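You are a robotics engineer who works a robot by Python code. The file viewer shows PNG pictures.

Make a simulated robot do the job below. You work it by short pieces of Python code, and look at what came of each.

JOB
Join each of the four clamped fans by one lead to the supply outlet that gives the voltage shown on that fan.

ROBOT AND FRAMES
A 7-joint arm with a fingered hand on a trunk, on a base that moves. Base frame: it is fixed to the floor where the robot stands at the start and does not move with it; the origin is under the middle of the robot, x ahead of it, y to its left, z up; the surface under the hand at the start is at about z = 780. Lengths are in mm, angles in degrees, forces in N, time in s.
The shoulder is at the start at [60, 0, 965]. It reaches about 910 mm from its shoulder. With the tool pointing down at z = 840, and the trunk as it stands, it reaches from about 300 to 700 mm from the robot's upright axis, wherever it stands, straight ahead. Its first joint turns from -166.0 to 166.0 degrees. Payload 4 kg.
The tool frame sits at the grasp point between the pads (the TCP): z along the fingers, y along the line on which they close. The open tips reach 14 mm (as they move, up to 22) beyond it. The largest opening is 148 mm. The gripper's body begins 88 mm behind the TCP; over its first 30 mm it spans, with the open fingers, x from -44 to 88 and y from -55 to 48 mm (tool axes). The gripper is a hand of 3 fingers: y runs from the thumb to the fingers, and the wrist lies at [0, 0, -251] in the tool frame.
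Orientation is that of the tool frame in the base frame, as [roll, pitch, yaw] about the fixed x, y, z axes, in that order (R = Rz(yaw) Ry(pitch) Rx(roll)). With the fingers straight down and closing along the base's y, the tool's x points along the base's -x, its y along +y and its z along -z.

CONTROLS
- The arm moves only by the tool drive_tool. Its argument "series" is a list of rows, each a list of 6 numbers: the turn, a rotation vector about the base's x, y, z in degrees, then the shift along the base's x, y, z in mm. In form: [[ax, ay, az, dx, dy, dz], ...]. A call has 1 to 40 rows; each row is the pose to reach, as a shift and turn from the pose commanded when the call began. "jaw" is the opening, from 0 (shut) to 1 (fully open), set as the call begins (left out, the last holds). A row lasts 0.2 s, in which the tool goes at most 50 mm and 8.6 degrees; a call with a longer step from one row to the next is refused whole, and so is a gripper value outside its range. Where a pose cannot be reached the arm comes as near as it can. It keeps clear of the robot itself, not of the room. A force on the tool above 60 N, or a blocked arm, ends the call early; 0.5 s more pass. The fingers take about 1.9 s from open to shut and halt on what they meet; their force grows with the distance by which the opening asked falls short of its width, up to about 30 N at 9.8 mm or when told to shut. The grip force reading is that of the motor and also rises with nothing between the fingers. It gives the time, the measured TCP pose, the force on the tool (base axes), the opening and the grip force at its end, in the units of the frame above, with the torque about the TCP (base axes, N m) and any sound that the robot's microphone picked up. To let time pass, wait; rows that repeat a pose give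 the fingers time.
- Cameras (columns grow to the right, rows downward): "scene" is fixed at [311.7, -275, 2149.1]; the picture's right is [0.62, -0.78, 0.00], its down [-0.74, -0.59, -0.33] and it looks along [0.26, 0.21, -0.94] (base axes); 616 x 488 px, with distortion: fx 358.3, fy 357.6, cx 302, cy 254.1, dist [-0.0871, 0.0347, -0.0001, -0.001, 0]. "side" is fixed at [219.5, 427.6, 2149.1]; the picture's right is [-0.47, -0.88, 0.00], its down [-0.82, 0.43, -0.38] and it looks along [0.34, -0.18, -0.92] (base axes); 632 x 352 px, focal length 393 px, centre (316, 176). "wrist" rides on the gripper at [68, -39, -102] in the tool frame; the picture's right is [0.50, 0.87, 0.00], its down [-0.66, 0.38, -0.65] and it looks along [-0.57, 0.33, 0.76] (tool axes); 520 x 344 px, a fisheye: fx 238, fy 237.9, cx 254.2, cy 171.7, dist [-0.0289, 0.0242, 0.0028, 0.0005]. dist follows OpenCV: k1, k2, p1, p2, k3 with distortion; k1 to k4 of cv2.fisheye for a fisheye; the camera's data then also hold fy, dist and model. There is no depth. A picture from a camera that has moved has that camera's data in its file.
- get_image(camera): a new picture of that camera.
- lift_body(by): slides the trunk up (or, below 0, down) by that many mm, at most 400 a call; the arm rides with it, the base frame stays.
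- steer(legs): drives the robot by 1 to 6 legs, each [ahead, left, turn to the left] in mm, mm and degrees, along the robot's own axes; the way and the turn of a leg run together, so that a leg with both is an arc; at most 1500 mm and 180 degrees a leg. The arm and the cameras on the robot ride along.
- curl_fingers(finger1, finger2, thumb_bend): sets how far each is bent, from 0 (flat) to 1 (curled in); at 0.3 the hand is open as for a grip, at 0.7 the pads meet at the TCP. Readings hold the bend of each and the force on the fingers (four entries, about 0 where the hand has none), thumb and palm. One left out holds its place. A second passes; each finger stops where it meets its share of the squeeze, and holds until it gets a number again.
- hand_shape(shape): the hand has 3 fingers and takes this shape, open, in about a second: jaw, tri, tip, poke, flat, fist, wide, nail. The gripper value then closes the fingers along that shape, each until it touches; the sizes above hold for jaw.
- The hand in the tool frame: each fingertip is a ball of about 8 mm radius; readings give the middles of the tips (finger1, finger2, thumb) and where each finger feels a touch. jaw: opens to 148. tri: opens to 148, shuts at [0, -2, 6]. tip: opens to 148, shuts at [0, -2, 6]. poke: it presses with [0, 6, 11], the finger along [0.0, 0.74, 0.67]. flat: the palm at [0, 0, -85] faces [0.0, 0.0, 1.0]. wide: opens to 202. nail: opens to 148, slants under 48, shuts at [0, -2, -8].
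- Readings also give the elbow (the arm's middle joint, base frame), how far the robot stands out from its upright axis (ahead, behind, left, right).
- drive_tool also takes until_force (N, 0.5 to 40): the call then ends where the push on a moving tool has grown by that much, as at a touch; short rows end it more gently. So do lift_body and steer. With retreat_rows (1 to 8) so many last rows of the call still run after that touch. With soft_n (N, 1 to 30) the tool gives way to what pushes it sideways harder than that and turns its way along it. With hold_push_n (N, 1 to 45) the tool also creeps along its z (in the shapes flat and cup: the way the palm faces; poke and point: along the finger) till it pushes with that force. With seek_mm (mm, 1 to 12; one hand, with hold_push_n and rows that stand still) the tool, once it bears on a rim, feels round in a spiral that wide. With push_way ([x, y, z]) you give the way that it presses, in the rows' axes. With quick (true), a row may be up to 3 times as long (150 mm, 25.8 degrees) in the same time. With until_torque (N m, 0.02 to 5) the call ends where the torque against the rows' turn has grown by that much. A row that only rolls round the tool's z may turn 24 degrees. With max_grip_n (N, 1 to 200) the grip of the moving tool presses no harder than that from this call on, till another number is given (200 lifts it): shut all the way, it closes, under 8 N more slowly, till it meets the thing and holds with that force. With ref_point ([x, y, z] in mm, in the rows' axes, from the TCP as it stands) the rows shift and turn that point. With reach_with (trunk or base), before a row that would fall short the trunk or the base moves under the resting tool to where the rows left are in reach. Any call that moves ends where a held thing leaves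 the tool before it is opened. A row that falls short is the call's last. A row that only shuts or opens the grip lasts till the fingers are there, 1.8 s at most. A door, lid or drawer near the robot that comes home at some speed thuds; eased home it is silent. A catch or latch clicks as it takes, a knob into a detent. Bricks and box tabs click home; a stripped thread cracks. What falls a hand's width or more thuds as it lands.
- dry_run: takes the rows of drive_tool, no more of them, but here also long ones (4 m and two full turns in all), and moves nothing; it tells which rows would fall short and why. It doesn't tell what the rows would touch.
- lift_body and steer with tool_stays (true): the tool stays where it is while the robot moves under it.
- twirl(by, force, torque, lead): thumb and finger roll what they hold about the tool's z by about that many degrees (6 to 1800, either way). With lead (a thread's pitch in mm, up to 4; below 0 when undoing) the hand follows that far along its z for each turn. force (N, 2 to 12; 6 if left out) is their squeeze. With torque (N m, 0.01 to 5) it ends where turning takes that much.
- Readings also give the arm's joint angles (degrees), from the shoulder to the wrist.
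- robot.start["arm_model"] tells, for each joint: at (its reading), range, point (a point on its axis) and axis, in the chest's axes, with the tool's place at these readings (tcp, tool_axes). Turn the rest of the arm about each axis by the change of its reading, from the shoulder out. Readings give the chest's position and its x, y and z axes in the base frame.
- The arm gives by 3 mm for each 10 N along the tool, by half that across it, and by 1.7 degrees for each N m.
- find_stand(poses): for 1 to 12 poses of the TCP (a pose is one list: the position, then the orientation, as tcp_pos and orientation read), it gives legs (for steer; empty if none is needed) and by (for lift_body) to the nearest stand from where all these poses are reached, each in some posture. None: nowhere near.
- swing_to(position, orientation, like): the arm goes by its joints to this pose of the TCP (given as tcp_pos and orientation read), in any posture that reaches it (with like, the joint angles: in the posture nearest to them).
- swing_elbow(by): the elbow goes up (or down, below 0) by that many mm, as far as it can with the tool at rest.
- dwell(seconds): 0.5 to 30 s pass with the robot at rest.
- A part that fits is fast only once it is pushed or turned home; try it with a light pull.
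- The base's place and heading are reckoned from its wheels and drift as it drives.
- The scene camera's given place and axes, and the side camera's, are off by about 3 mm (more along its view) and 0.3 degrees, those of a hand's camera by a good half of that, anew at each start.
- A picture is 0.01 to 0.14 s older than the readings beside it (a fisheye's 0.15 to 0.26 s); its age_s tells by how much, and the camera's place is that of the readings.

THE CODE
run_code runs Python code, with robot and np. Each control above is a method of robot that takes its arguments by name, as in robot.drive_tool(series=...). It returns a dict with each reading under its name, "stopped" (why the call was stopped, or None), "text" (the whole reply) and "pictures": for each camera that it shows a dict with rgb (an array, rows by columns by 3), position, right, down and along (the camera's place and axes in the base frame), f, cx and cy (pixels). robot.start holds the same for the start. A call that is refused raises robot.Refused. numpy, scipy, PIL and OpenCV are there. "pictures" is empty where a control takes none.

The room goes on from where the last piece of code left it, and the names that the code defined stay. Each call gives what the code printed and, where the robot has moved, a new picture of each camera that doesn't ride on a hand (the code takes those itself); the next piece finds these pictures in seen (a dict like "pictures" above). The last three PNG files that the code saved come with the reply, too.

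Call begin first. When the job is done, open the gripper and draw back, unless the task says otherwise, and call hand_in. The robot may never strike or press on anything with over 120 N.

Request:
begin()

```text
The code runs in /workdir/runs/start0.
time_s: 0.0
tcp_pos: [350.9, -153.0, 1060.5]
orientation: [-180.0, -0.1, 180.0]
wrist_force: [0.1, -0.3, 0.0]
wrist_torque: [-0.02, 0.0, 0.03]
grip_width: 147.9
grip_force: 0.0
shape: jaw
bend: [0.3, 0.3, 0.3]
finger forces: [0.0, 0.0, 0.0, 0.0, 0.0, 0.0]
fingertips: [[70.6, 41.7, 6.3], [-70.2, 41.5, 6.7], [-0.3, -82.8, 6.6]]
joint angles: [-52.6, -17.8, -63.9, 100.8, -16.0, 87.3, -99.5]
elbow: [33.1, -92.3, 1290.3]
trunk travel left (down, up): [-400.0, 190.0]
robot x, y, heading: [2.1, -0.3, 0.1]
stands out: [434.0, 285.0, 310.0, 261.0]
chest position: [0.2, -0.1, 964.9]
chest axes: [[1.0, 0.0, 0.0], [0.0, 1.0, 0.0], [0.0, 0.0, 1.0]]
at 0 s; pictures: scene, side
```

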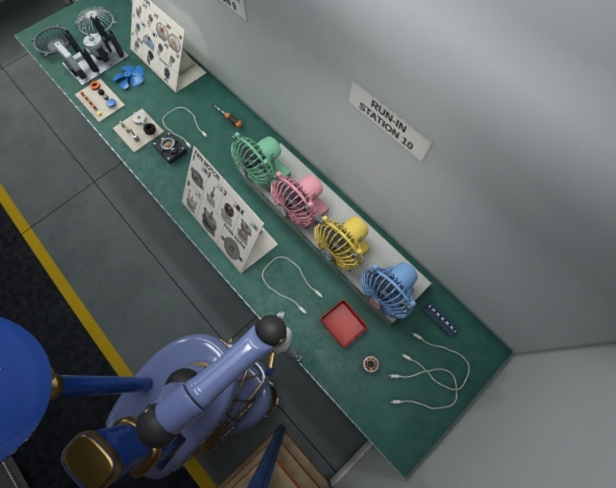

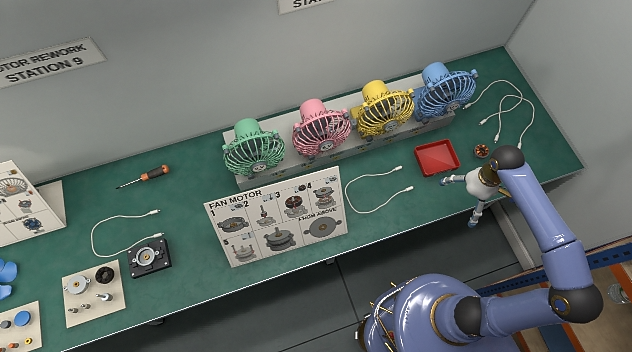

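```python
from PIL import Image
import cv2
print(robot.start.keys())
print(robot.start['arm_model'])
for k,p in robot.start['pictures'].items():
    print(k,{a:b for a,b in p.items() if a!='rgb'})
def save(rgb,name,s=2,crop=None):
    im=Image.fromarray(rgb)
    if crop: im=im.crop(crop)
    im=im.resize((int(im.width*s),int(im.height*s)),Image.LANCZOS); im.save(name)
save(robot.start['pictures']['scene']['rgb'],'a.png',4,(220,120,520,440))
save(robot.start['pictures']['side']['rgb'],'b.png',4,(200,40,600,260))
r=robot.get_image(camera='wrist')
print(r.keys()); p=r['pictures']['wrist']; print({a:b for a,b in p.items() if a!='rgb'})
save(p['rgb'],'c.png',2)
```

```text
dict_keys(['stopped', 'text', 'time_s', 'tcp_pos', 'orientation', 'wrist_force', 'wrist_torque', 'grip_width', 'grip_force', 'shape', 'bend', 'finger forces', 'fingertips', 'joint angles', 'elbow', 'trunk travel left (down, up)', 'robot x, y, heading', 'stands out', 'chest position', 'chest axes', 'pictures', 'arm_model'])
{'at': [-52.57, -17.85, -63.9, 100.85, -15.99, 87.34, -99.47], 'range': [[-164.0, 164.0], [-84.0, 118.0], [-147.0, 147.0], [2.0, 147.0], [-164.0, 164.0], [-115.0, 115.0], [-172.0, 172.0]], 'point': [[60.0, 0.0, -161.7], [60.0, 0.0, 0.2], [41.2, -24.6, 96.3], [32.6, -89.7, 325.5], [134.6, -116.9, 355.7], [351.3, -152.9, 345.5], [351.3, -152.9, 275.5]], 'axis': [[0.0, 0.0, -1.0], [-0.7941, 0.6078, 0.0], [-0.1863, -0.2434, 0.9519], [0.1702, 0.9462, 0.2753], [0.9854, -0.1637, -0.0468], [0.1639, 0.9865, 0.0002], [-0.0002, 0.0002, -1.0]], 'slides': [False, False, False, False, False, False, False], 'tcp': [351.2, -152.8, 94.8], 'tool_axes': [[-1.0, -0.0006, 0.0002], [-0.0006, 1.0, 0.0002], [-0.0002, 0.0002, -1.0]]}
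scene {'position': array([ 311.7, -275. , 2149.1]), 'right': array([ 0.6219, -0.7831,  0.    ]), 'down': array([-0.738 , -0.586 , -0.3346]), 'along': array([ 0.262 ,  0.2081, -0.9424]), 'f': 358.3, 'cx': 302.0, 'cy': 254.1, 'fy': 357.6, 'dist': array([-0.0871,  0.0347, -0.0001, -0.001 ,  0.    ]), 'model': 'radial', 'age_s': 0.052}
wrist {'position': array([ 284.1, -192.2, 1161.8]), 'right': array([-5.006e-01,  8.657e-01,  7.000e-04]), 'down': array([0.6557, 0.3786, 0.6533]), 'along': array([ 0.5654,  0.3274, -0.7571]), 'f': 238.0, 'cx': 254.2, 'cy': 171.7, 'fy': 237.9, 'dist': array([-0.0289,  0.0242,  0.0028,  0.0005]), 'model': 'fisheye', 'age_s': 0.184}
side {'position': array([ 219.5,  427.6, 2149.1]), 'right': array([-0.47  , -0.8827,  0.    ]), 'down': array([-0.8153,  0.4341, -0.3832]), 'along': array([ 0.3382, -0.1801, -0.9237]), 'f': 392.8, 'cx': 316.0, 'cy': 176.0, 'age_s': 0.046}
dict_keys(['stopped', 'text', 'taken', 'pictures'])
{'position': array([ 284.1, -192.2, 1161.8]), 'right': array([-5.006e-01,  8.657e-01,  7.000e-04]), 'down': array([0.6557, 0.3786, 0.6533]), 'along': array([ 0.5654,  0.3274, -0.7571]), 'f': 238.0, 'cx': 254.2, 'cy': 171.7, 'fy': 237.9, 'dist': array([-0.0289,  0.0242,  0.0028,  0.0005]), 'model': 'fisheye', 'age_s': 0.184}
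at 0 s; pictures: a.png, b.png, c.png
```

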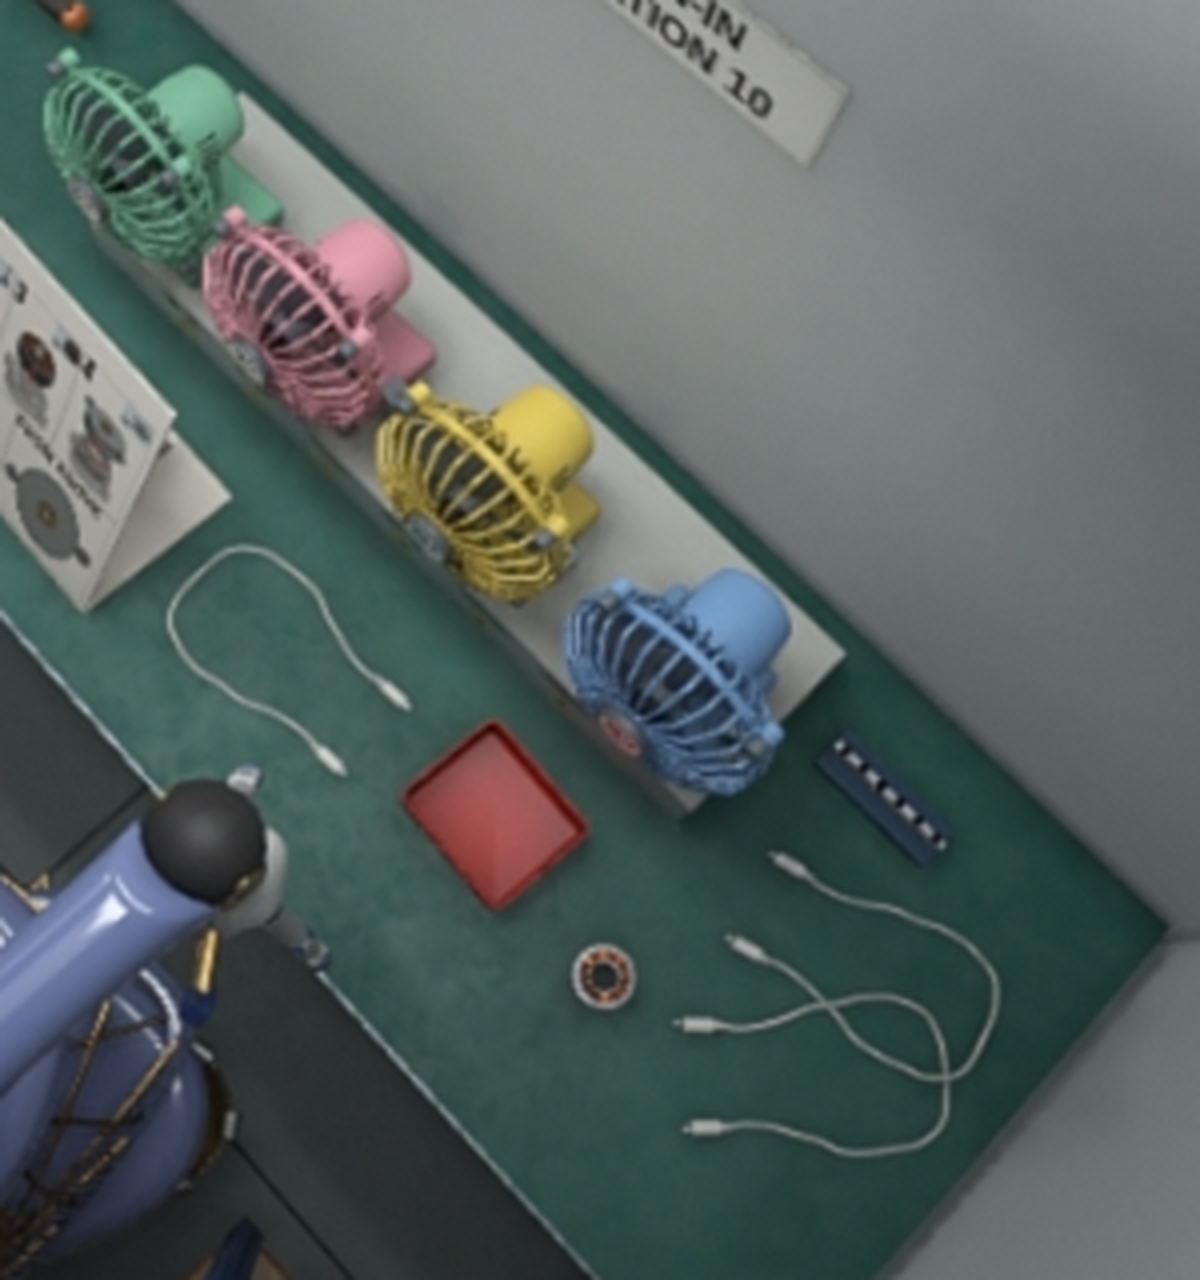

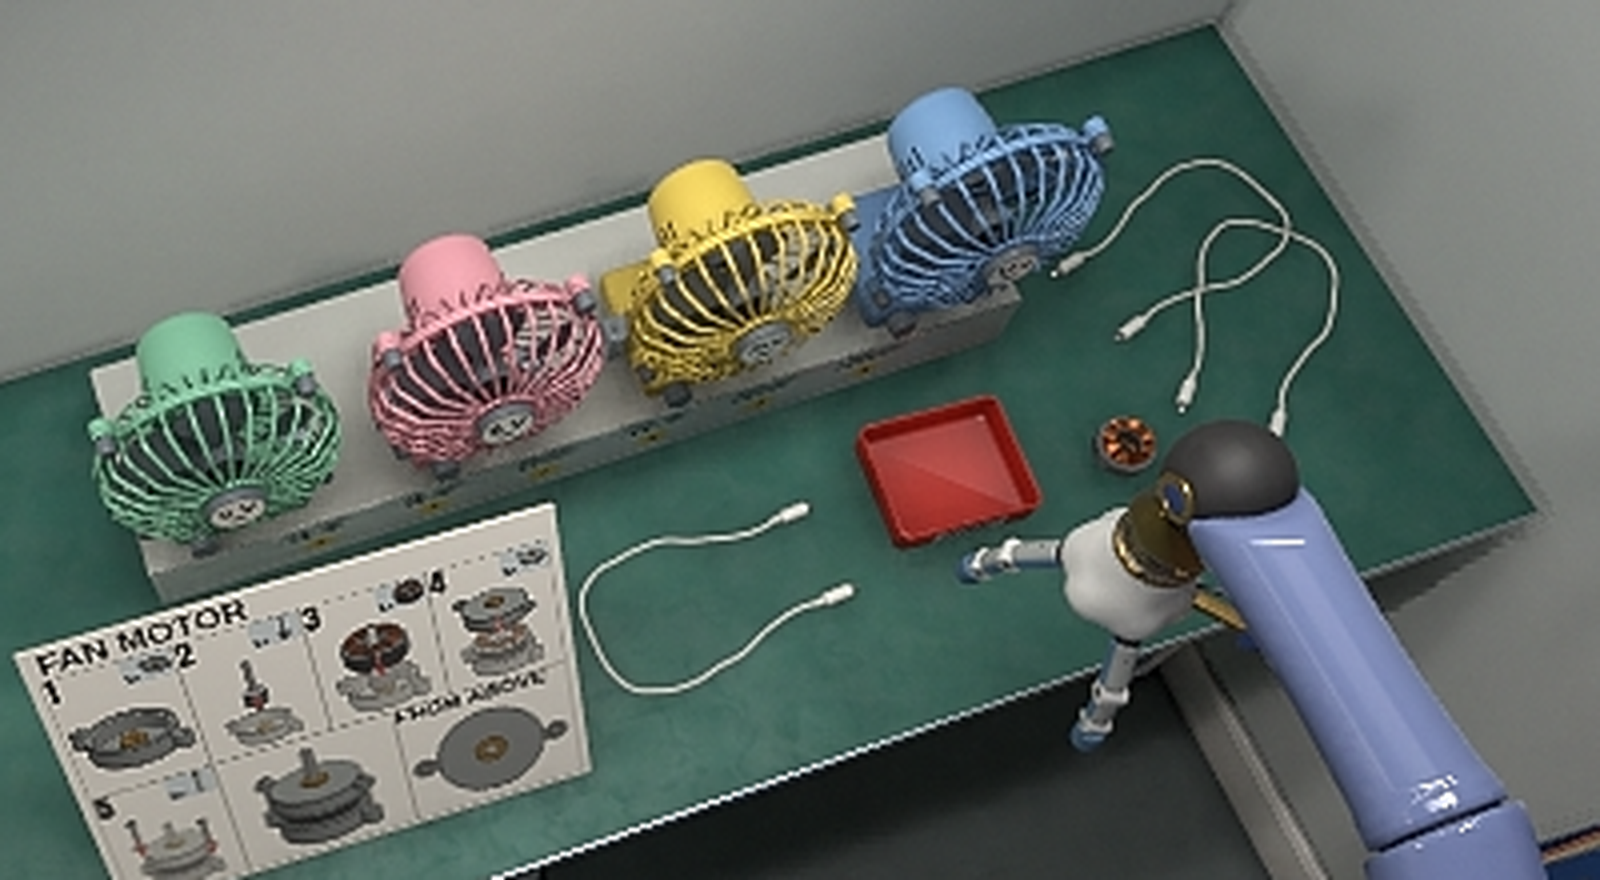

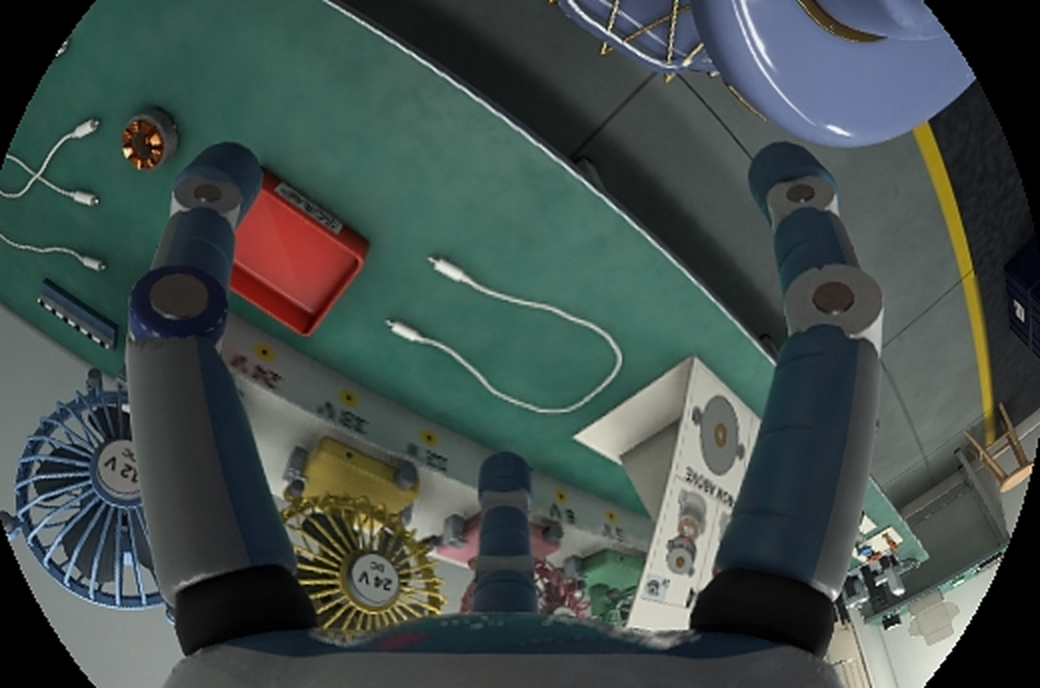

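```python
from scipy.spatial.transform import Rotation as Rot
np.set_printoptions(precision=1,suppress=True,linewidth=160)
def Kof(p): return np.array([[p['f'],0,p['cx']],[0,p.get('fy',p['f']),p['cy']],[0,0,1.]])
def Rof(p):
    M=np.array([p['right'],p['down'],p['along']],float).T
    u,s,vt=np.linalg.svd(M); return u@vt
def ray(p,uv):
    uv=np.array(uv,float).reshape(-1,1,2)
    m=p.get('model')
    if m=='fisheye':
        x=(uv[:,0,0]-p['cx'])/p['f']; y=(uv[:,0,1]-p['cy'])/p['fy']
        td=np.hypot(x,y); th=td.copy(); k=p['dist']
        for i in range(20):
            th=td/(1+k[0]*th**2+k[1]*th**4+k[2]*th**6+k[3]*th**8)
        s=np.sin(th)/np.maximum(td,1e-9)
        d=np.stack([x*s,y*s,np.cos(th)],1)
    else:
        n=cv2.undistortPoints(uv,Kof(p),np.array(p.get('dist',[0,0,0,0,0]),float))[:,0]
        d=np.c_[n,np.ones(len(n))]
    d=d@Rof(p).T
    d/=np.linalg.norm(d,axis=1)[:,None]
    return d[0] if len(d)==1 else d
def proj(p,X):
    X=np.array(X,float).reshape(-1,3)
    c=(X-p['position'])@Rof(p)
    if p.get('model')=='fisheye':
        r=np.hypot(c[:,0],c[:,1]); th=np.arctan2(r,c[:,2]); k=p['dist']
        td=th*(1+k[0]*th**2+k[1]*th**4+k[2]*th**6+k[3]*th**8)
        uv=np.stack([p['cx']+p['f']*td*c[:,0]/np.maximum(r,1e-9),p['cy']+p['fy']*td*c[:,1]/np.maximum(r,1e-9)],1)
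    else:
        uv=cv2.projectPoints(c.reshape(-1,1,3),np.zeros(3),np.zeros(3),Kof(p),np.array(p.get('dist',[0,0,0,0,0]),float))[0][:,0]
    return uv[0] if len(uv)==1 else uv
def onplane(p,uv,val=780,ax=2):
    d=ray(p,uv); o=np.array(p['position'],float)
    return o+d*(val-o[ax])/d[ax]
def tri(obs):
    A=np.zeros((3,3));b=np.zeros(3)
    for p,uv in obs:
        d=ray(p,uv);M=np.eye(3)-np.outer(d,d);A+=M;b+=M@p['position']
    X=np.linalg.solve(A,b)
    return X,[np.round(proj(p,X)-np.array(uv),1) for p,uv in obs]
S0=robot.start['pictures']['scene'];D0=robot.start['pictures']['side'];W0=p
sc=lambda x,y:(220+(x+.5)/4-.5,120+(y+.5)/4-.5)
sd=lambda x,y:(200+(x+.5)/4-.5,40+(y+.5)/4-.5)
wr=lambda x,y:((x+.5)/2-.5,(y+.5)/2-.5)
for n,a,b in [('plugA1',(395,695),(795,513)),('plugA2',(330,760),(838,595)),('plugB1',(790,865),(1067,265)),('plugB2',(747,948),(1131,327)),('plugC1',(700,1024),(1187,390)),('tablecorner',(1168,928),(1215,22)),('railBL',(242,92),(92,372)),('hubY',(428,542),(765,345)),('hubP',(248,362),(505,425)),('hubG',(85,200),(238,512)),('hubB',(620,735),(1015,267)),('signTR',(175,413),(555,505)),('signBR',(87,610),(592,770)),('railFRb',(685,822),(1003,335)),('motor',(604,975),(1127,440))]:
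    print(n,tri([(S0,sc(*a)),(D0,sd(*b))]))
for n,a,b in [('o24',(865,370),(265,352)),('o2',(760,402),(349,398)),('o3',(654,436),(430,438)),('o5',(432,507),(562,497)),('o6',(320,542),(611,517))]:
    print(n,tri([(D0,sd(*a)),(W0,wr(*b))]))
for n,a in [('tableFL',(16,36)),('tableFR',(406,478)),('D1',(205,134)),('D2',(189,145))]:
    print(n,onplane(S0,a))
print(onplane(D0,(155,212)),onplane(D0,(158,236)),onplane(D0,(205,203),920))
```

```text
plugA1 (array([ 600.2, -126. ,  794.2]), [array([-0.1,  0.3]), array([-0.2, -0.2])])
plugA2 (array([ 511.6, -116.3,  794.3]), [array([-0.1,  0.2]), array([-0.2, -0.2])])
plugB1 (array([ 702.8, -519. ,  789.6]), [array([-0. ,  0.1]), array([-0. , -0.1])])
plugB2 (array([ 612.4, -527.6,  795.7]), [array([-0. ,  0.1]), array([-0. , -0.1])])
plugC1 (array([ 529.3, -530.5,  798.7]), [array([-0.,  0.]), array([-0., -0.])])
tablecorner (array([ 872.7, -836.7,  799.5]), [array([ 0.1, -0.1]), array([0.1, 0.1])])
railBL (array([1010. ,  401.2,  862.4]), [array([-0.2,  0.4]), array([-0.3, -0.4])])
hubY (array([ 673.6,  -92.7, 1021.9]), [array([ 0. , -0.1]), array([0. , 0.1])])
hubP (array([ 708.8,  131. , 1023.1]), [array([ 0.1, -0.1]), array([0.1, 0.1])])
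hubG (array([ 741. ,  352.2, 1025.4]), [array([-0.2,  0.3]), array([-0.2, -0.4])])
hubB (array([ 635.9, -312.1, 1030.2]), [array([-0.,  0.]), array([-0., -0.])])
signTR (array([ 621.1,  137.6, 1051.9]), [array([-0.3,  0.6]), array([-0.4, -0.6])])
signBR (array([477.7, 165.3, 790.7]), [array([-0.4,  0.6]), array([-0.5, -0.7])])
railFRb (array([ 672.4, -418.1,  783.8]), [array([-0.5,  0.9]), array([-0.6, -0.8])])
motor (array([ 508.6, -434. ,  817.1]), [array([ 0. , -0.1]), array([0., 0.])])
o24 (array([ 692.4, -264.7,  807. ]), [array([ 0.3, -0.4]), array([ 0.8, -0.2])])
o2 (array([ 710.8, -155.7,  806.7]), [array([ 0.2, -0.4]), array([ 0.6, -0.2])])
o3 (array([726.6, -46.1, 807.9]), [array([ 0.1, -0.2]), array([ 0.4, -0.2])])
o5 (array([761.4, 174.2, 807.4]), [array([ 0.1, -0.5]), array([ 0.5, -0.3])])
o6 (array([778.8, 282.2, 807.6]), [array([ 0.1, -0.5]), array([ 0.5, -0.3])])
tableFL [ 714.3 2067.   780. ]
tableFR [ 276.4 -757.8  780. ]
D1 [878.3 754.6 780. ]
D2 [787.7 770.2 780. ]
[870.8 743.9 780. ] [780.9 763.9 780. ] [756.4 555.9 920. ]
at 0 s; pictures: none, as the robot has not moved
```

```python
import time
ST={'r':robot.start}
def upd(r):
    if 'tcp_pos' in r: ST['r']=r
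    return r
def cur():
    r=ST['r']; return np.array(r['tcp_pos'],float),Rot.from_euler('xyz',r['orientation'],degrees=True).as_matrix()
def eul(R): return Rot.from_matrix(R).as_euler('xyz',degrees=True)
def Rx(a): return Rot.from_euler('x',a,degrees=True).as_matrix()
def Ry(a): return Rot.from_euler('y',a,degrees=True).as_matrix()
def Rz(a): return Rot.from_euler('z',a,degrees=True).as_matrix()
DOWN=np.diag([-1.,1,-1])
def mkrows(wps,step=40,astep=7,start=None):
    p0,R0=start if start else cur(); rows=[]; pa,Ra=p0,R0
    for pb,Rb in wps:
        pb=pa if pb is None else np.array(pb,float); Rb=Ra if Rb is None else Rb
        rv=Rot.from_matrix(Rb@Ra.T).as_rotvec()
        n=max(1,int(np.ceil(max(np.linalg.norm(pb-pa)/step,np.degrees(np.linalg.norm(rv))/astep))))
        for i in range(1,n+1):
            t=i/n; R=Rot.from_rotvec(rv*t).as_matrix()@Ra
            rows.append([float(x) for x in np.r_[Rot.from_matrix(R@R0.T).as_rotvec(degrees=True),pa+(pb-pa)*t-p0]])
        pa,Ra=pb,Rb
    return rows
def brief(r):
    print('t',r['time_s'],'pos',r['tcp_pos'],'ori',r['orientation'],'F',r['wrist_force'],'w',r['grip_width'],'gf',r['grip_force'],'stop:',r['stopped'])
def go(pos=None,R=None,step=40,astep=7,wps=None,quiet=False,**kw):
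    wps=wps or [(pos,R)]
    rows=mkrows(wps,step,astep)
    assert len(rows)<=40,len(rows)
    r=upd(robot.drive_tool(series=rows,**kw))
    if not quiet: brief(r)
    return r
def dry(pos=None,R=None,wps=None,step=100,astep=20):
    r=robot.dry_run(series=mkrows(wps or [(pos,R)],step,astep)); print(r['text']); return r
PICS={}
def shot(name=None):
    p=robot.get_image(camera='wrist')['pictures']['wrist']
    p['tcp'],p['Rt']=cur(); p['tips']=np.array(ST['r']['fingertips'])
    if name: PICS[name]=p
    return p
def vcam(p,target=None,fov=60,w=1000,h=800,up=(0,0,1),dirn=None):
    a=np.array(dirn,float) if dirn is not None else np.array(target,float)-p['position']
    a=a/np.linalg.norm(a); rt=np.cross(a,up); rt/=np.linalg.norm(rt); dn=np.cross(a,rt)
    f=w/2/np.tan(np.radians(fov/2))
    v={'position':np.array(p['position'],float),'right':rt,'down':dn,'along':a,'f':f,'cx':(w-1)/2,'cy':(h-1)/2}
    X,Y=np.meshgrid(np.arange(w),np.arange(h))
    d=((X-v['cx'])/f)[...,None]*rt+((Y-v['cy'])/f)[...,None]*dn+a
    uv=proj(p,d.reshape(-1,3)*500+p['position']).reshape(h,w,2).astype(np.float32)
    v['rgb']=cv2.remap(p['rgb'],uv[...,0],uv[...,1],cv2.INTER_CUBIC)
    return v
def put(v,name): Image.fromarray(v['rgb'] if isinstance(v,dict) else v).save(name)
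R1=Rz(-39)@Rot.from_rotvec(np.radians(-20)*np.array([-0.5,0.866,0])).as_matrix()@DOWN
print(R1@np.array([-.57,.33,.76]),R1[:,2])
dry([500,-130,1000],R1)
```

```text
[ 0.9 -0.1 -0.5] [ 0.3 -0.1 -0.9]
every row is in reach
fingertips at the last pose, as now bent (base frame): [[475.0, -54.0, 979.0], [578.0, -142.0, 1022.0], [453.0, -194.0, 979.0]]
at 0 s; pictures: scene, side
```

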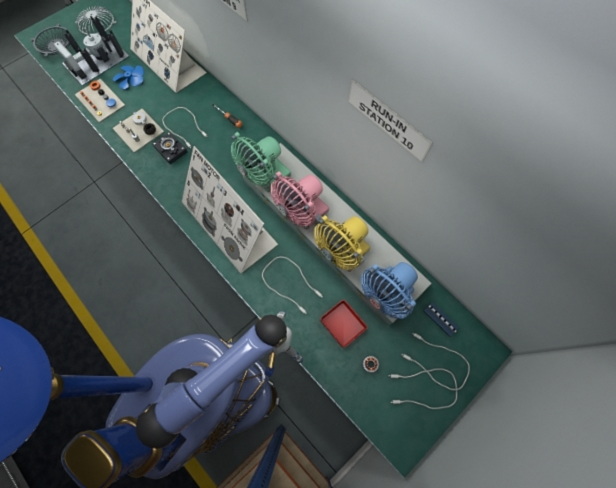

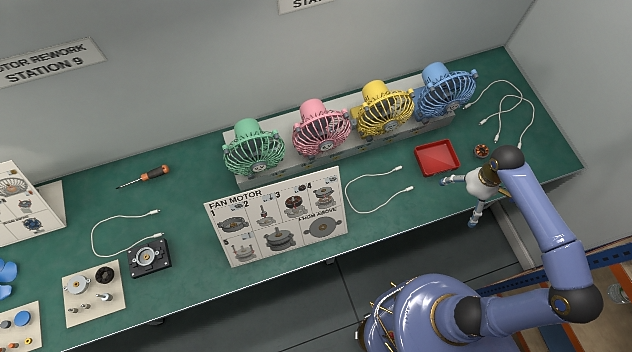

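```python
go([500,-130,930],R1)
p=shot('v1'); save(p['rgb'],'a.png',2)
v=vcam(p,[720,-100,900],fov=100,w=1200,h=900); put(v,'b.png')
print(ST['r']['text'])
```

```text
t 1.9 pos [499.0, -133.1, 927.4] ori [169.7, 16.9, 139.5] F [0.1, -0.7, -0.2] w 147.9 gf 0.0 stop: None
time_s: 1.9
tcp_pos: [499.0, -133.1, 927.4]
orientation: [169.7, 16.9, 139.5]
wrist_force: [0.1, -0.7, -0.2]
wrist_torque: [0.01, 0.01, 0.02]
grip_width: 147.9
grip_force: 0.0
shape: jaw
bend: [0.3, 0.3, 0.3]
finger forces: [0.1, 0.0, 0.0, 0.1, 0.0, 0.1]
fingertips: [[70.6, 41.7, 6.3], [-70.2, 41.5, 6.7], [-0.3, -82.8, 6.6]]
joint angles: [-42.8, 17.2, -71.1, 113.3, 31.0, 45.3, -94.9]
elbow: [163.6, 49.6, 1283.5]
joints allow a turn about the tool's z of: [300.0, -90.0]
trunk travel left (down, up): [-400.0, 190.0]
robot x, y, heading: [2.1, -0.3, 0.1]
stands out: [589.0, 285.0, 310.0, 261.0]
chest position: [0.2, -0.1, 965.0]
chest axes: [[1.0, 0.0, -0.0001], [0.0, 1.0, 0.0], [0.0001, 0.0, 1.0]]
at 2 s; pictures: scene, side, a.png, b.png
```

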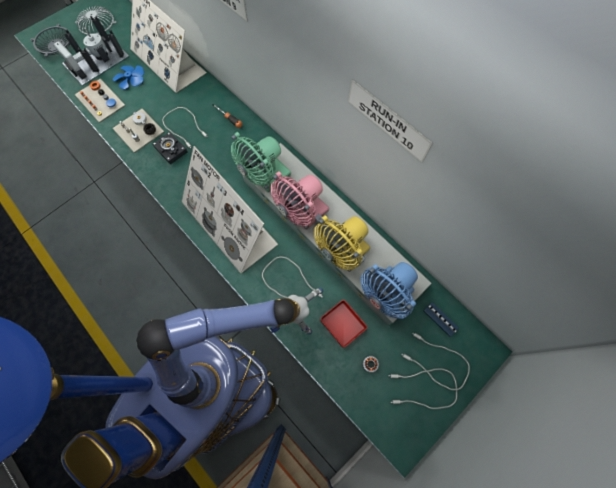

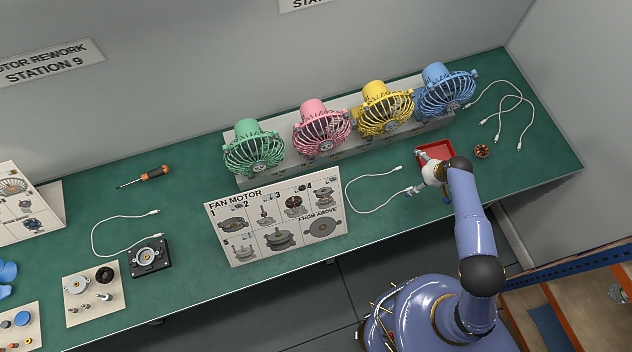

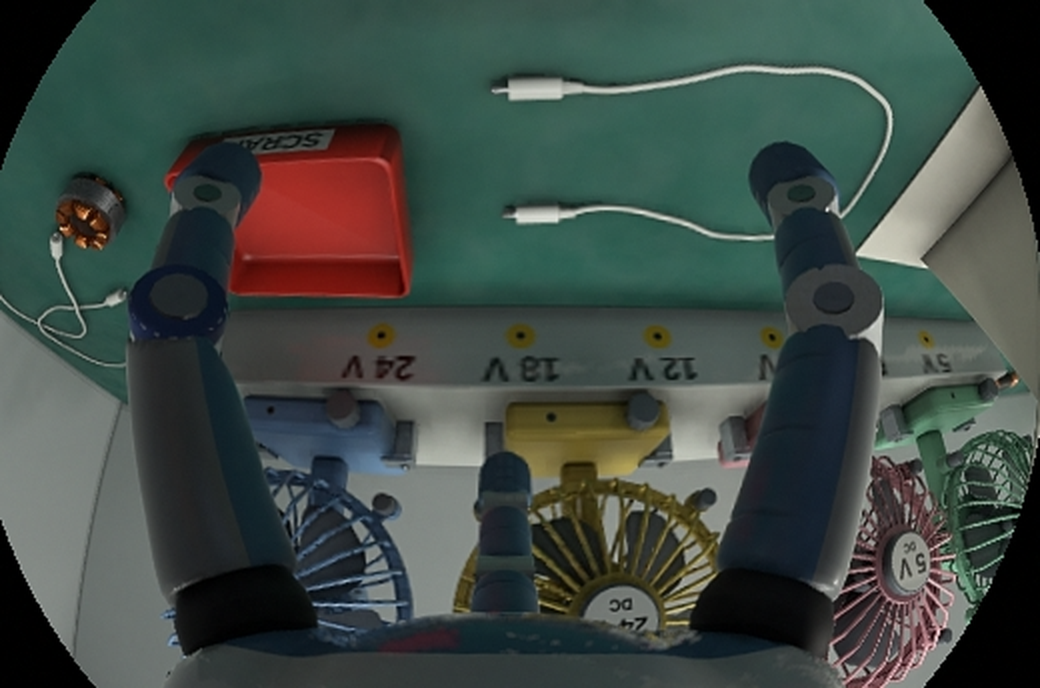

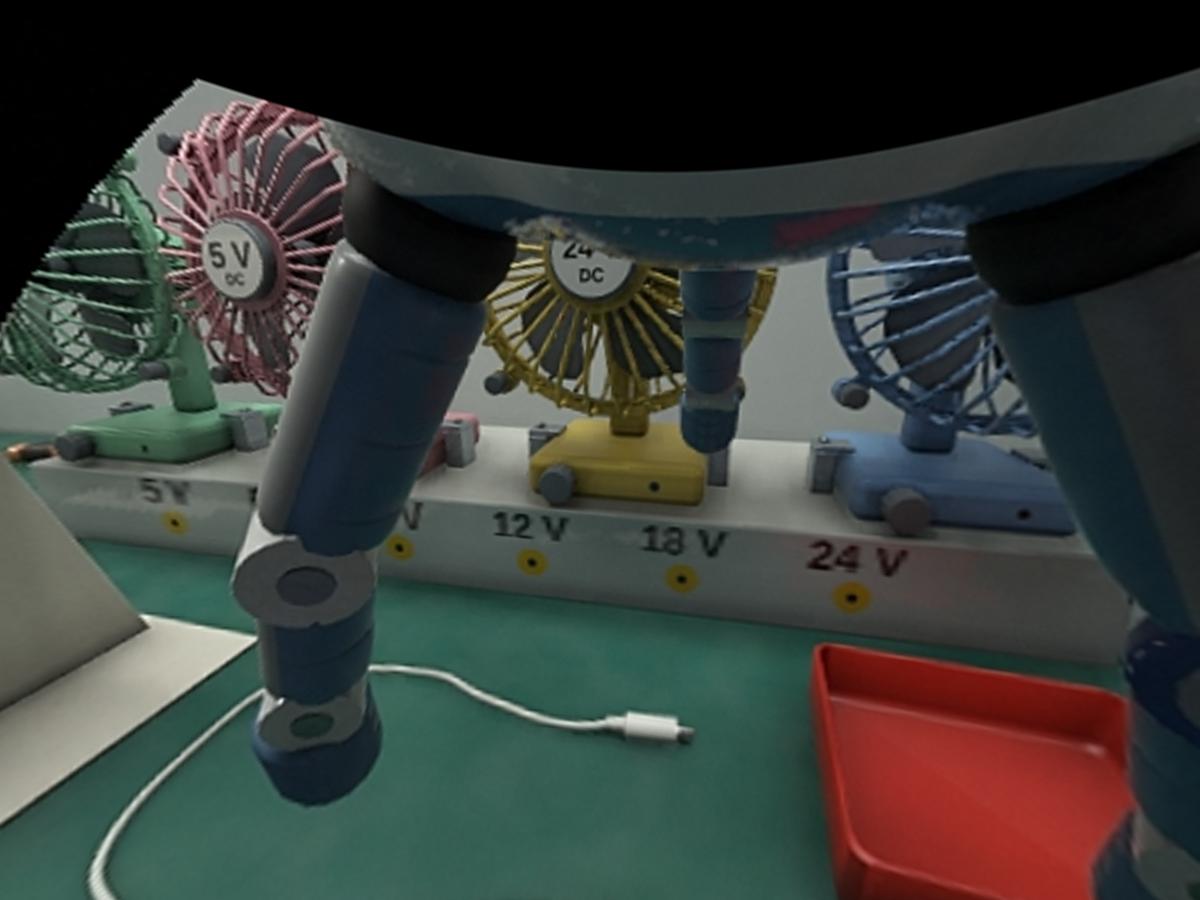

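```python
def still(n=1): return [[0,0,0,0,0,0]]*n
ims=[]
for sh in ['tip','nail','jaw']:
    r=upd(robot.hand_shape(shape=sh)); print(sh,r['fingertips'],r['tcp_pos'])
    for j in [0.4,0.3,0.2,0.15,0.07,0.0]:
        r=upd(robot.drive_tool(series=still(1),jaw=j)); print('  ',j,r['grip_width'],r['fingertips'],r['bend'],r['grip_force'])
        if j in (0.2,0.07): ims.append(shot()['rgb'])
put(np.vstack([np.hstack(ims[0:2]),np.hstack(ims[2:4]),np.hstack(ims[4:6])]),'a.png')
```

```text
tip [[70.6, 41.7, 6.3], [-70.2, 41.5, 6.7], [-0.3, -82.8, 6.6]] [498.9, -133.2, 927.8]
   0.4 58.2 [[32.8, 18.4, 6.2], [-31.9, 18.8, 6.5], [0.5, -38.4, 6.3]] [0.54, 0.54, 0.54] 0.1
   0.3 43.2 [[23.6, 13.3, 5.6], [-23.1, 14.0, 5.9], [0.3, -29.7, 5.5]] [0.59, 0.59, 0.58] 0.0
   0.2 29.0 [[14.9, 8.8, 4.6], [-14.9, 8.7, 4.3], [-0.7, -20.2, 5.5]] [0.66, 0.66, 0.62] 0.1
   0.15 20.8 [[12.2, 6.7, 3.6], [-12.0, 7.3, 3.9], [-0.2, -16.3, 5.1]] [0.68, 0.68, 0.65] 0.0
   0.07 10.8 [[10.2, 6.2, 5.5], [-10.1, 6.7, 4.9], [0.5, -12.4, 5.3]] [0.68, 0.68, 0.67] 0.1
   0.0 0.1 [[5.9, 3.6, 5.8], [-5.7, 3.2, 5.7], [-0.3, -6.1, 6.0]] [0.7, 0.7, 0.7] 29.9
nail [[63.6, 37.3, 8.5], [-63.6, 37.1, 8.7], [-0.1, -76.6, 8.5]] [498.9, -133.2, 927.8]
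   0.4 59.1 [[27.3, 14.6, -2.0], [-27.1, 15.1, -2.1], [0.0, -34.4, -1.5]] [0.6, 0.6, 0.49] 0.1
   0.3 41.3 [[22.4, 11.8, -10.1], [-23.2, 12.9, -10.9], [-0.5, -28.6, -9.2]] [0.65, 0.65, 0.51] 0.1
   0.2 28.8 [[18.3, 10.1, -9.2], [-18.2, 10.8, -9.0], [0.2, -22.1, -8.0]] [0.69, 0.69, 0.56] 0.2
   0.15 22.3 [[17.2, 9.0, -7.7], [-16.0, 9.1, -9.3], [-0.8, -19.1, -8.3]] [0.69, 0.7, 0.57] 0.2
   0.07 9.7 [[9.6, 6.0, -8.6], [-10.7, 6.0, -9.5], [0.3, -13.3, -8.4]] [0.73, 0.73, 0.6] 0.0
   0.0 0.0 [[5.1, 3.6, -8.8], [-6.0, 3.5, -8.3], [-0.3, -6.0, -9.0]] [0.75, 0.75, 0.64] 29.9
jaw [[65.8, 38.1, 7.9], [-64.7, 36.0, 8.3], [-0.7, -79.3, 7.1]] [498.9, -133.3, 927.8]
   0.4 57.7 [[31.6, 18.2, 5.6], [-31.4, 17.8, 6.1], [-0.7, -38.0, 6.0]] [0.55, 0.55, 0.54] 0.2
   0.3 42.5 [[24.9, 14.7, 6.0], [-23.7, 14.4, 5.2], [1.0, -28.9, 6.4]] [0.59, 0.59, 0.59] 0.1
   0.2 28.5 [[19.4, 10.3, 6.1], [-18.9, 10.8, 6.4], [0.2, -22.9, 5.7]] [0.63, 0.63, 0.62] 0.1
   0.15 21.0 [[13.1, 6.9, 3.7], [-12.9, 8.3, 5.1], [-1.0, -16.6, 5.1]] [0.67, 0.67, 0.64] 0.0
   0.07 10.9 [[7.0, 4.2, 3.8], [-7.2, 3.9, 3.0], [0.6, -9.5, 4.5]] [0.71, 0.71, 0.68] 0.1
   0.0 0.1 [[6.2, 4.4, 5.7], [-5.8, 3.9, 6.8], [0.1, -5.7, 5.9]] [0.7, 0.7, 0.7] 29.8
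at 27 s; pictures: scene, side, a.png
```

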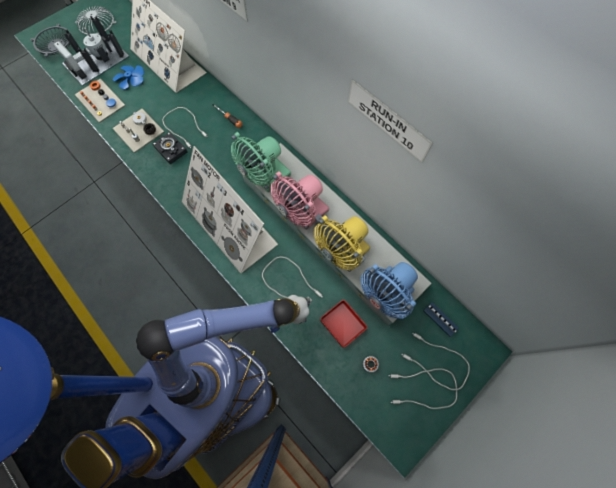

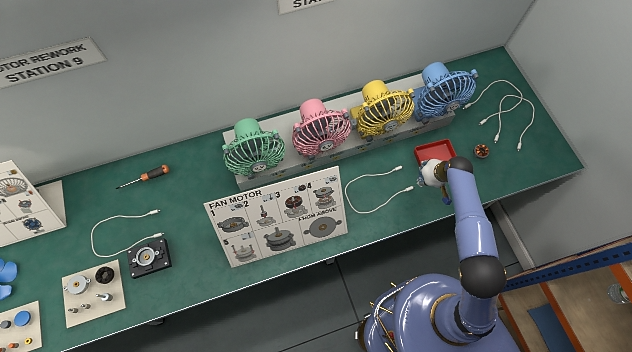

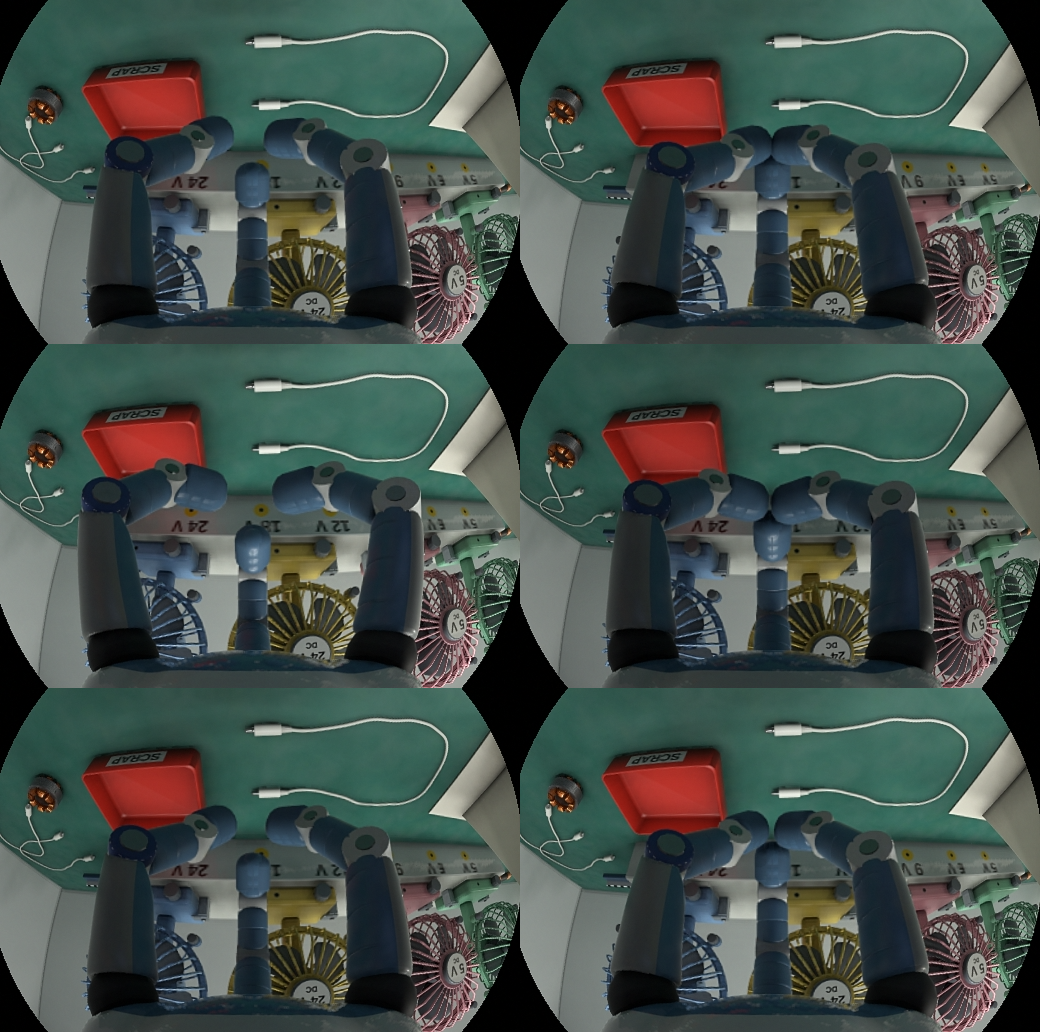

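```python
r=upd(robot.drive_tool(series=still(1),jaw=0.15)); print(r['fingertips'],r['bend'])
p=shot('hj')
def toolcam(p):
    q=dict(p); R=p['Rt']; q['position']=R.T@(p['position']-p['tcp'])
    for k in ['right','down','along']: q[k]=R.T@p[k]
    return q
q=toolcam(p); print(q['position'],np.round(q['along'],3)*100,q['right']*100)
im=cv2.resize(p['rgb'],None,fx=3,fy=3,interpolation=cv2.INTER_CUBIC)
for t in r['fingertips']:
    uv=proj(q,t)*3+1; d=np.linalg.norm(np.array(t)-q['position'])
    cv2.circle(im,tuple(int(x) for x in uv),int(8/d*238*3),(255,255,0),1)
put(im,'a.png')
r=upd(robot.hand_shape(shape='nail'))
r=upd(robot.drive_tool(series=still(2),jaw=0.15)); print(r['fingertips'],r['bend'])
p=shot('hn')
im=cv2.resize(p['rgb'],None,fx=3,fy=3,interpolation=cv2.INTER_CUBIC)
for t in r['fingertips']:
    uv=proj(q,t)*3+1; d=np.linalg.norm(np.array(t)-q['position'])
    cv2.circle(im,tuple(int(x) for x in uv),int(8/d*238*3),(255,255,0),1)
put(im,'b.png')
```

```text
[[16.1, 9.5, 5.8], [-15.9, 9.3, 5.8], [0.2, -19.0, 5.8]] [0.64, 0.64, 0.64]
[  66.6  -39.4 -102.5] [-56.7  32.5  75.7] [49.7 86.8 -0. ]
[[15.0, 9.1, -9.2], [-15.9, 9.3, -9.4], [-0.1, -19.0, -8.2]] [0.7, 0.7, 0.57]
at 32 s; pictures: scene, side, a.png, b.png
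```

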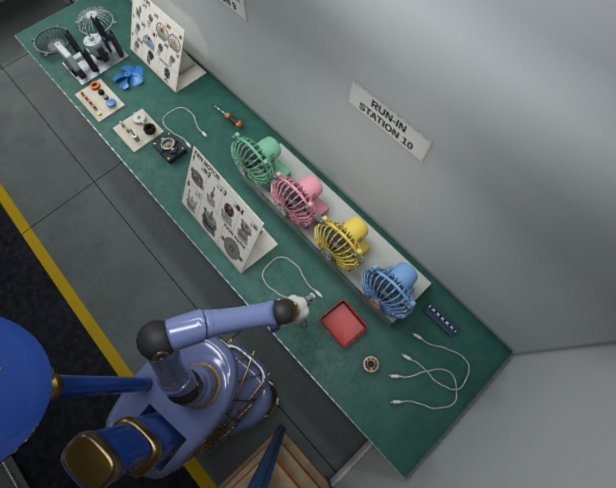

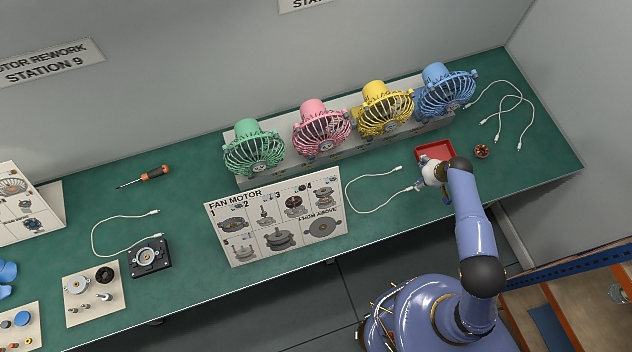

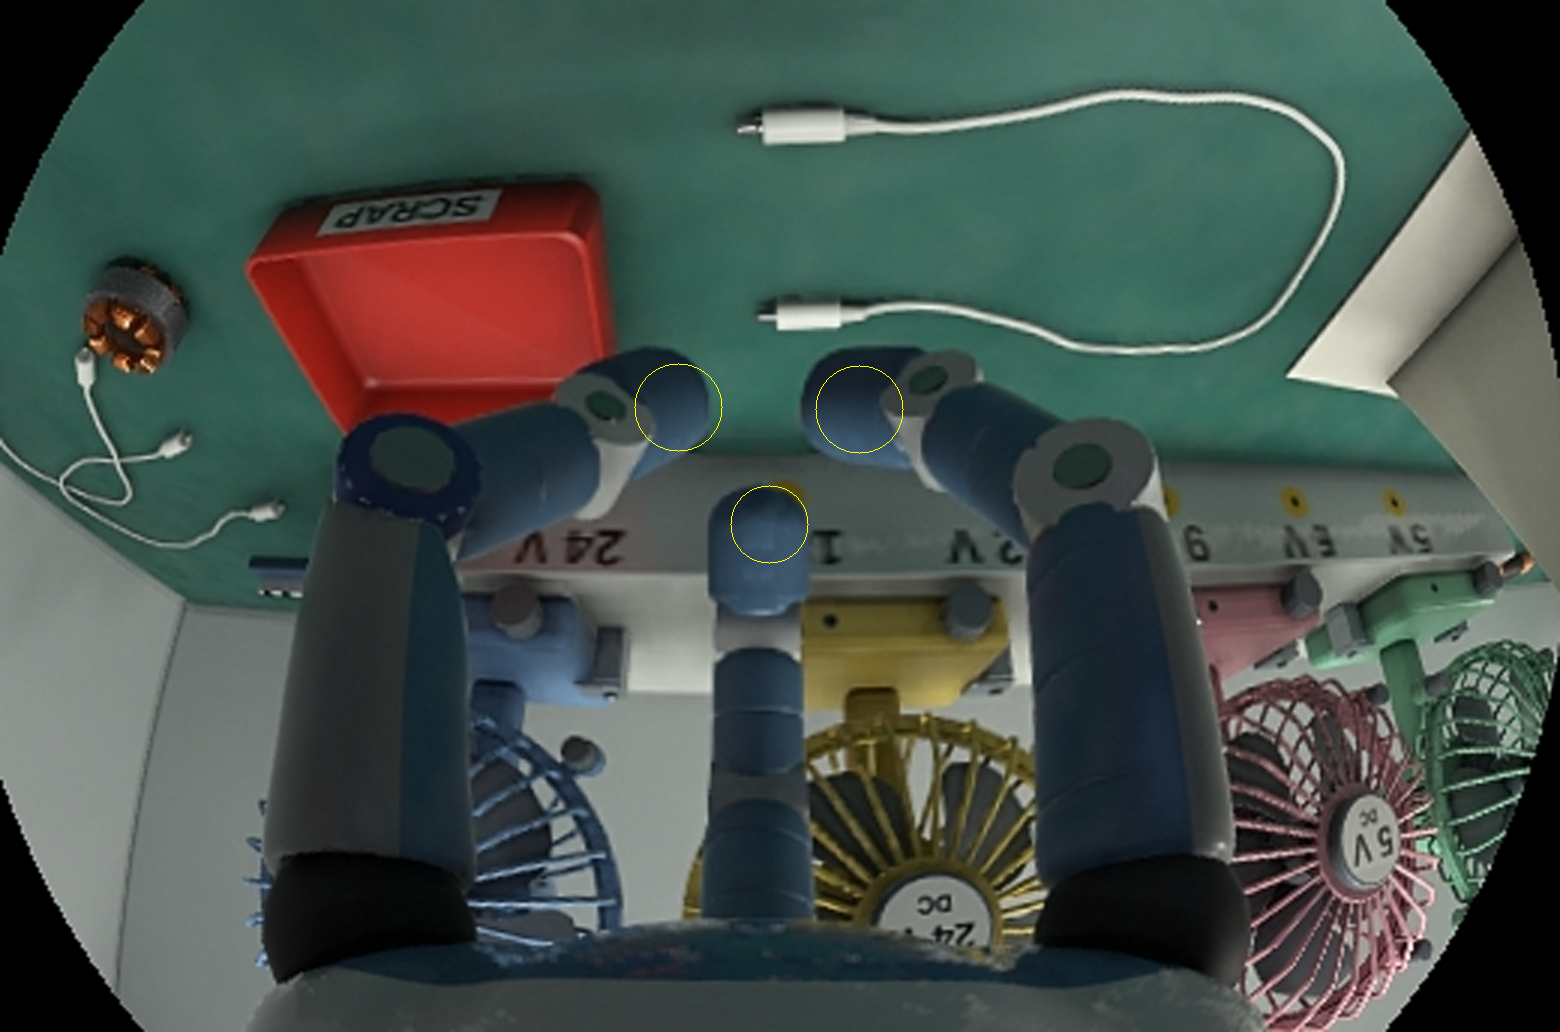

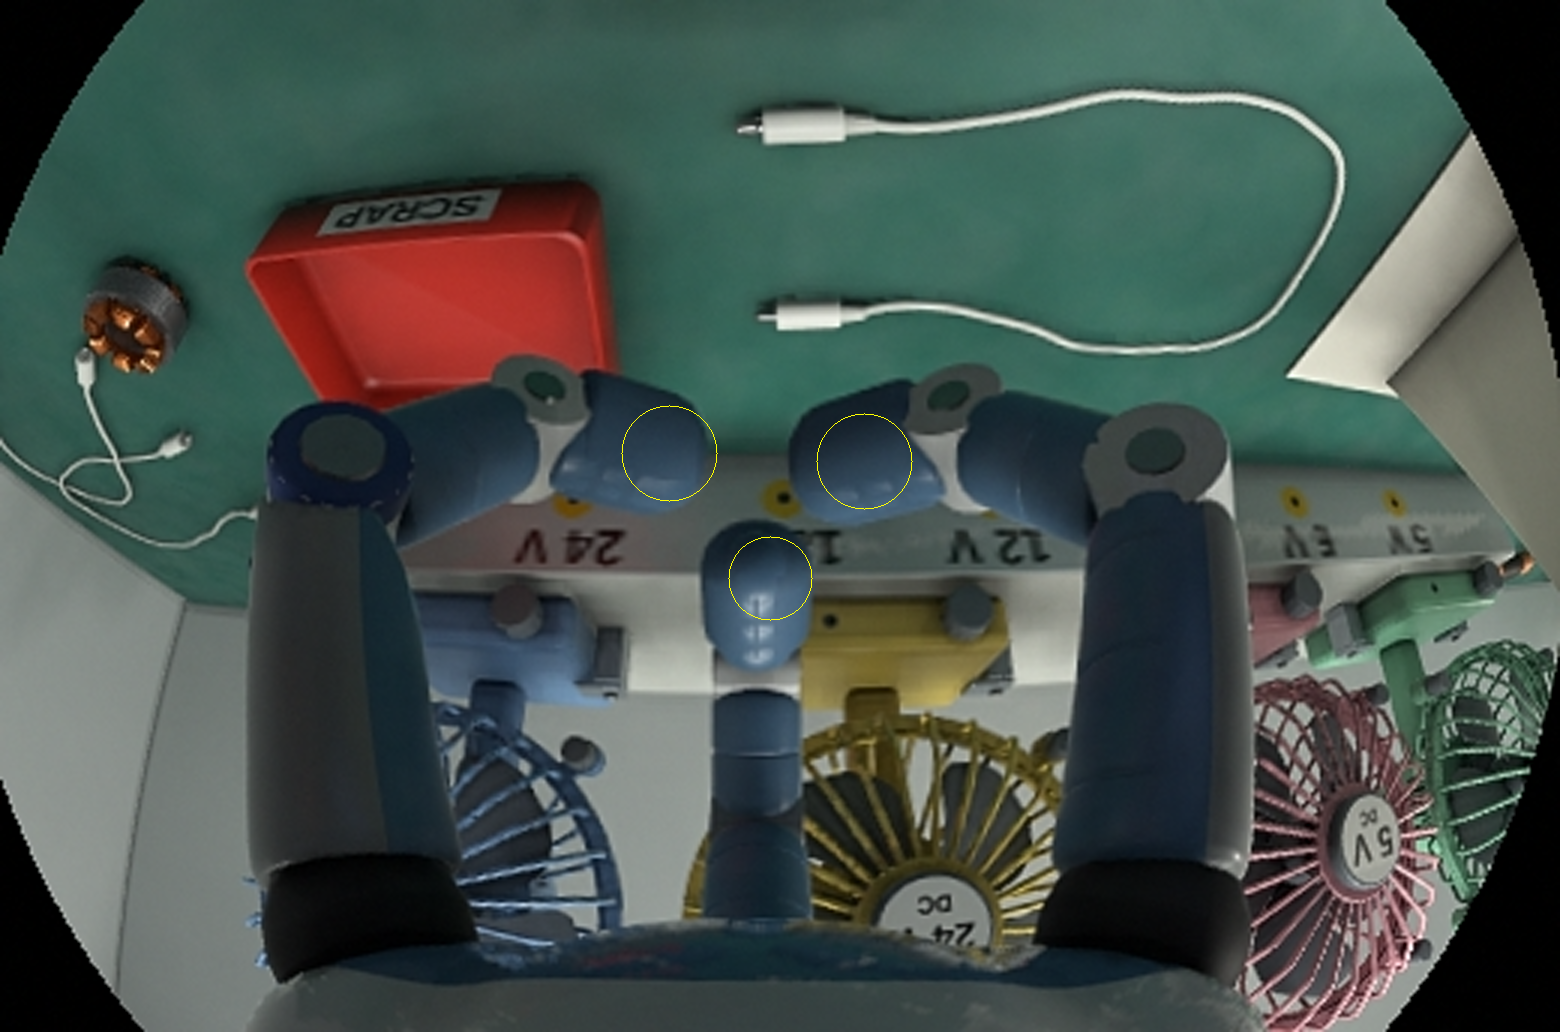

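```python
u3=lambda x,y:((x+.5)/3-.5,(y+.5)/3-.5)
for n,a in [('jaw j1',(412,458)),('jaw j2',(605,405)),('nail j1',(342,445)),('nail j2',(542,385)),('base',(370,900))]:
    print(n,onplane(q,u3(*a),9,0))
for n,a in [('metal tip',(738,129)),('body front',(763,128)),('body back',(845,125)),('relief end',(882,126)),('side1',(805,109)),('side2',(805,143)),('metal tip',(758,317)),('body front',(777,317)),('body back',(840,316)),('relief end',(868,314))]:
    print(n,onplane(p,u3(*a),786))
# other shapes
ims=[]
for sh in ['poke','fist','flat']:
    r=upd(robot.hand_shape(shape=sh)); print(sh,r['fingertips'],r['bend'])
    ims.append(shot()['rgb'])
r=upd(robot.hand_shape(shape='jaw'))
put(np.hstack(ims),'a.png')
```

```text
jaw j1 [  9.  -52.6 -42.2]
jaw j2 [  9.  -32.7 -16.4]
nail j1 [  9.  -60.7 -44.8]
nail j2 [  9.  -42.3 -18.2]
base [  9.  -40.6 -89.5]
metal tip [ 509.3 -144.6  786. ]
body front [ 510.3 -136.5  786. ]
body back [ 512.6 -109.9  786. ]
relief end [514.2 -97.8 786. ]
side1 [ 504.9 -122.1  786. ]
side2 [ 518.2 -123.7  786. ]
metal tip [ 599.4 -152.8  786. ]
body front [ 600.7 -145.1  786. ]
body back [ 603.7 -119.1  786. ]
relief end [ 603.9 -107.5  786. ]
poke [[15.0, 8.2, -29.5], [-16.0, 7.4, -31.9], [0.2, 5.6, 4.1]] [0.78, 0.78, 0.94]
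fist [[-12.3, -10.5, -13.9], [14.0, -22.3, -32.2], [-0.3, 30.9, -32.9]] [0.84, 0.94, 1.0]
flat [[8.5, 8.3, 12.0], [-8.1, -1.9, 10.6], [0.4, 33.8, -11.0]] [0.65, 0.68, 0.78]
at 37 s; pictures: scene, side, a.png
```

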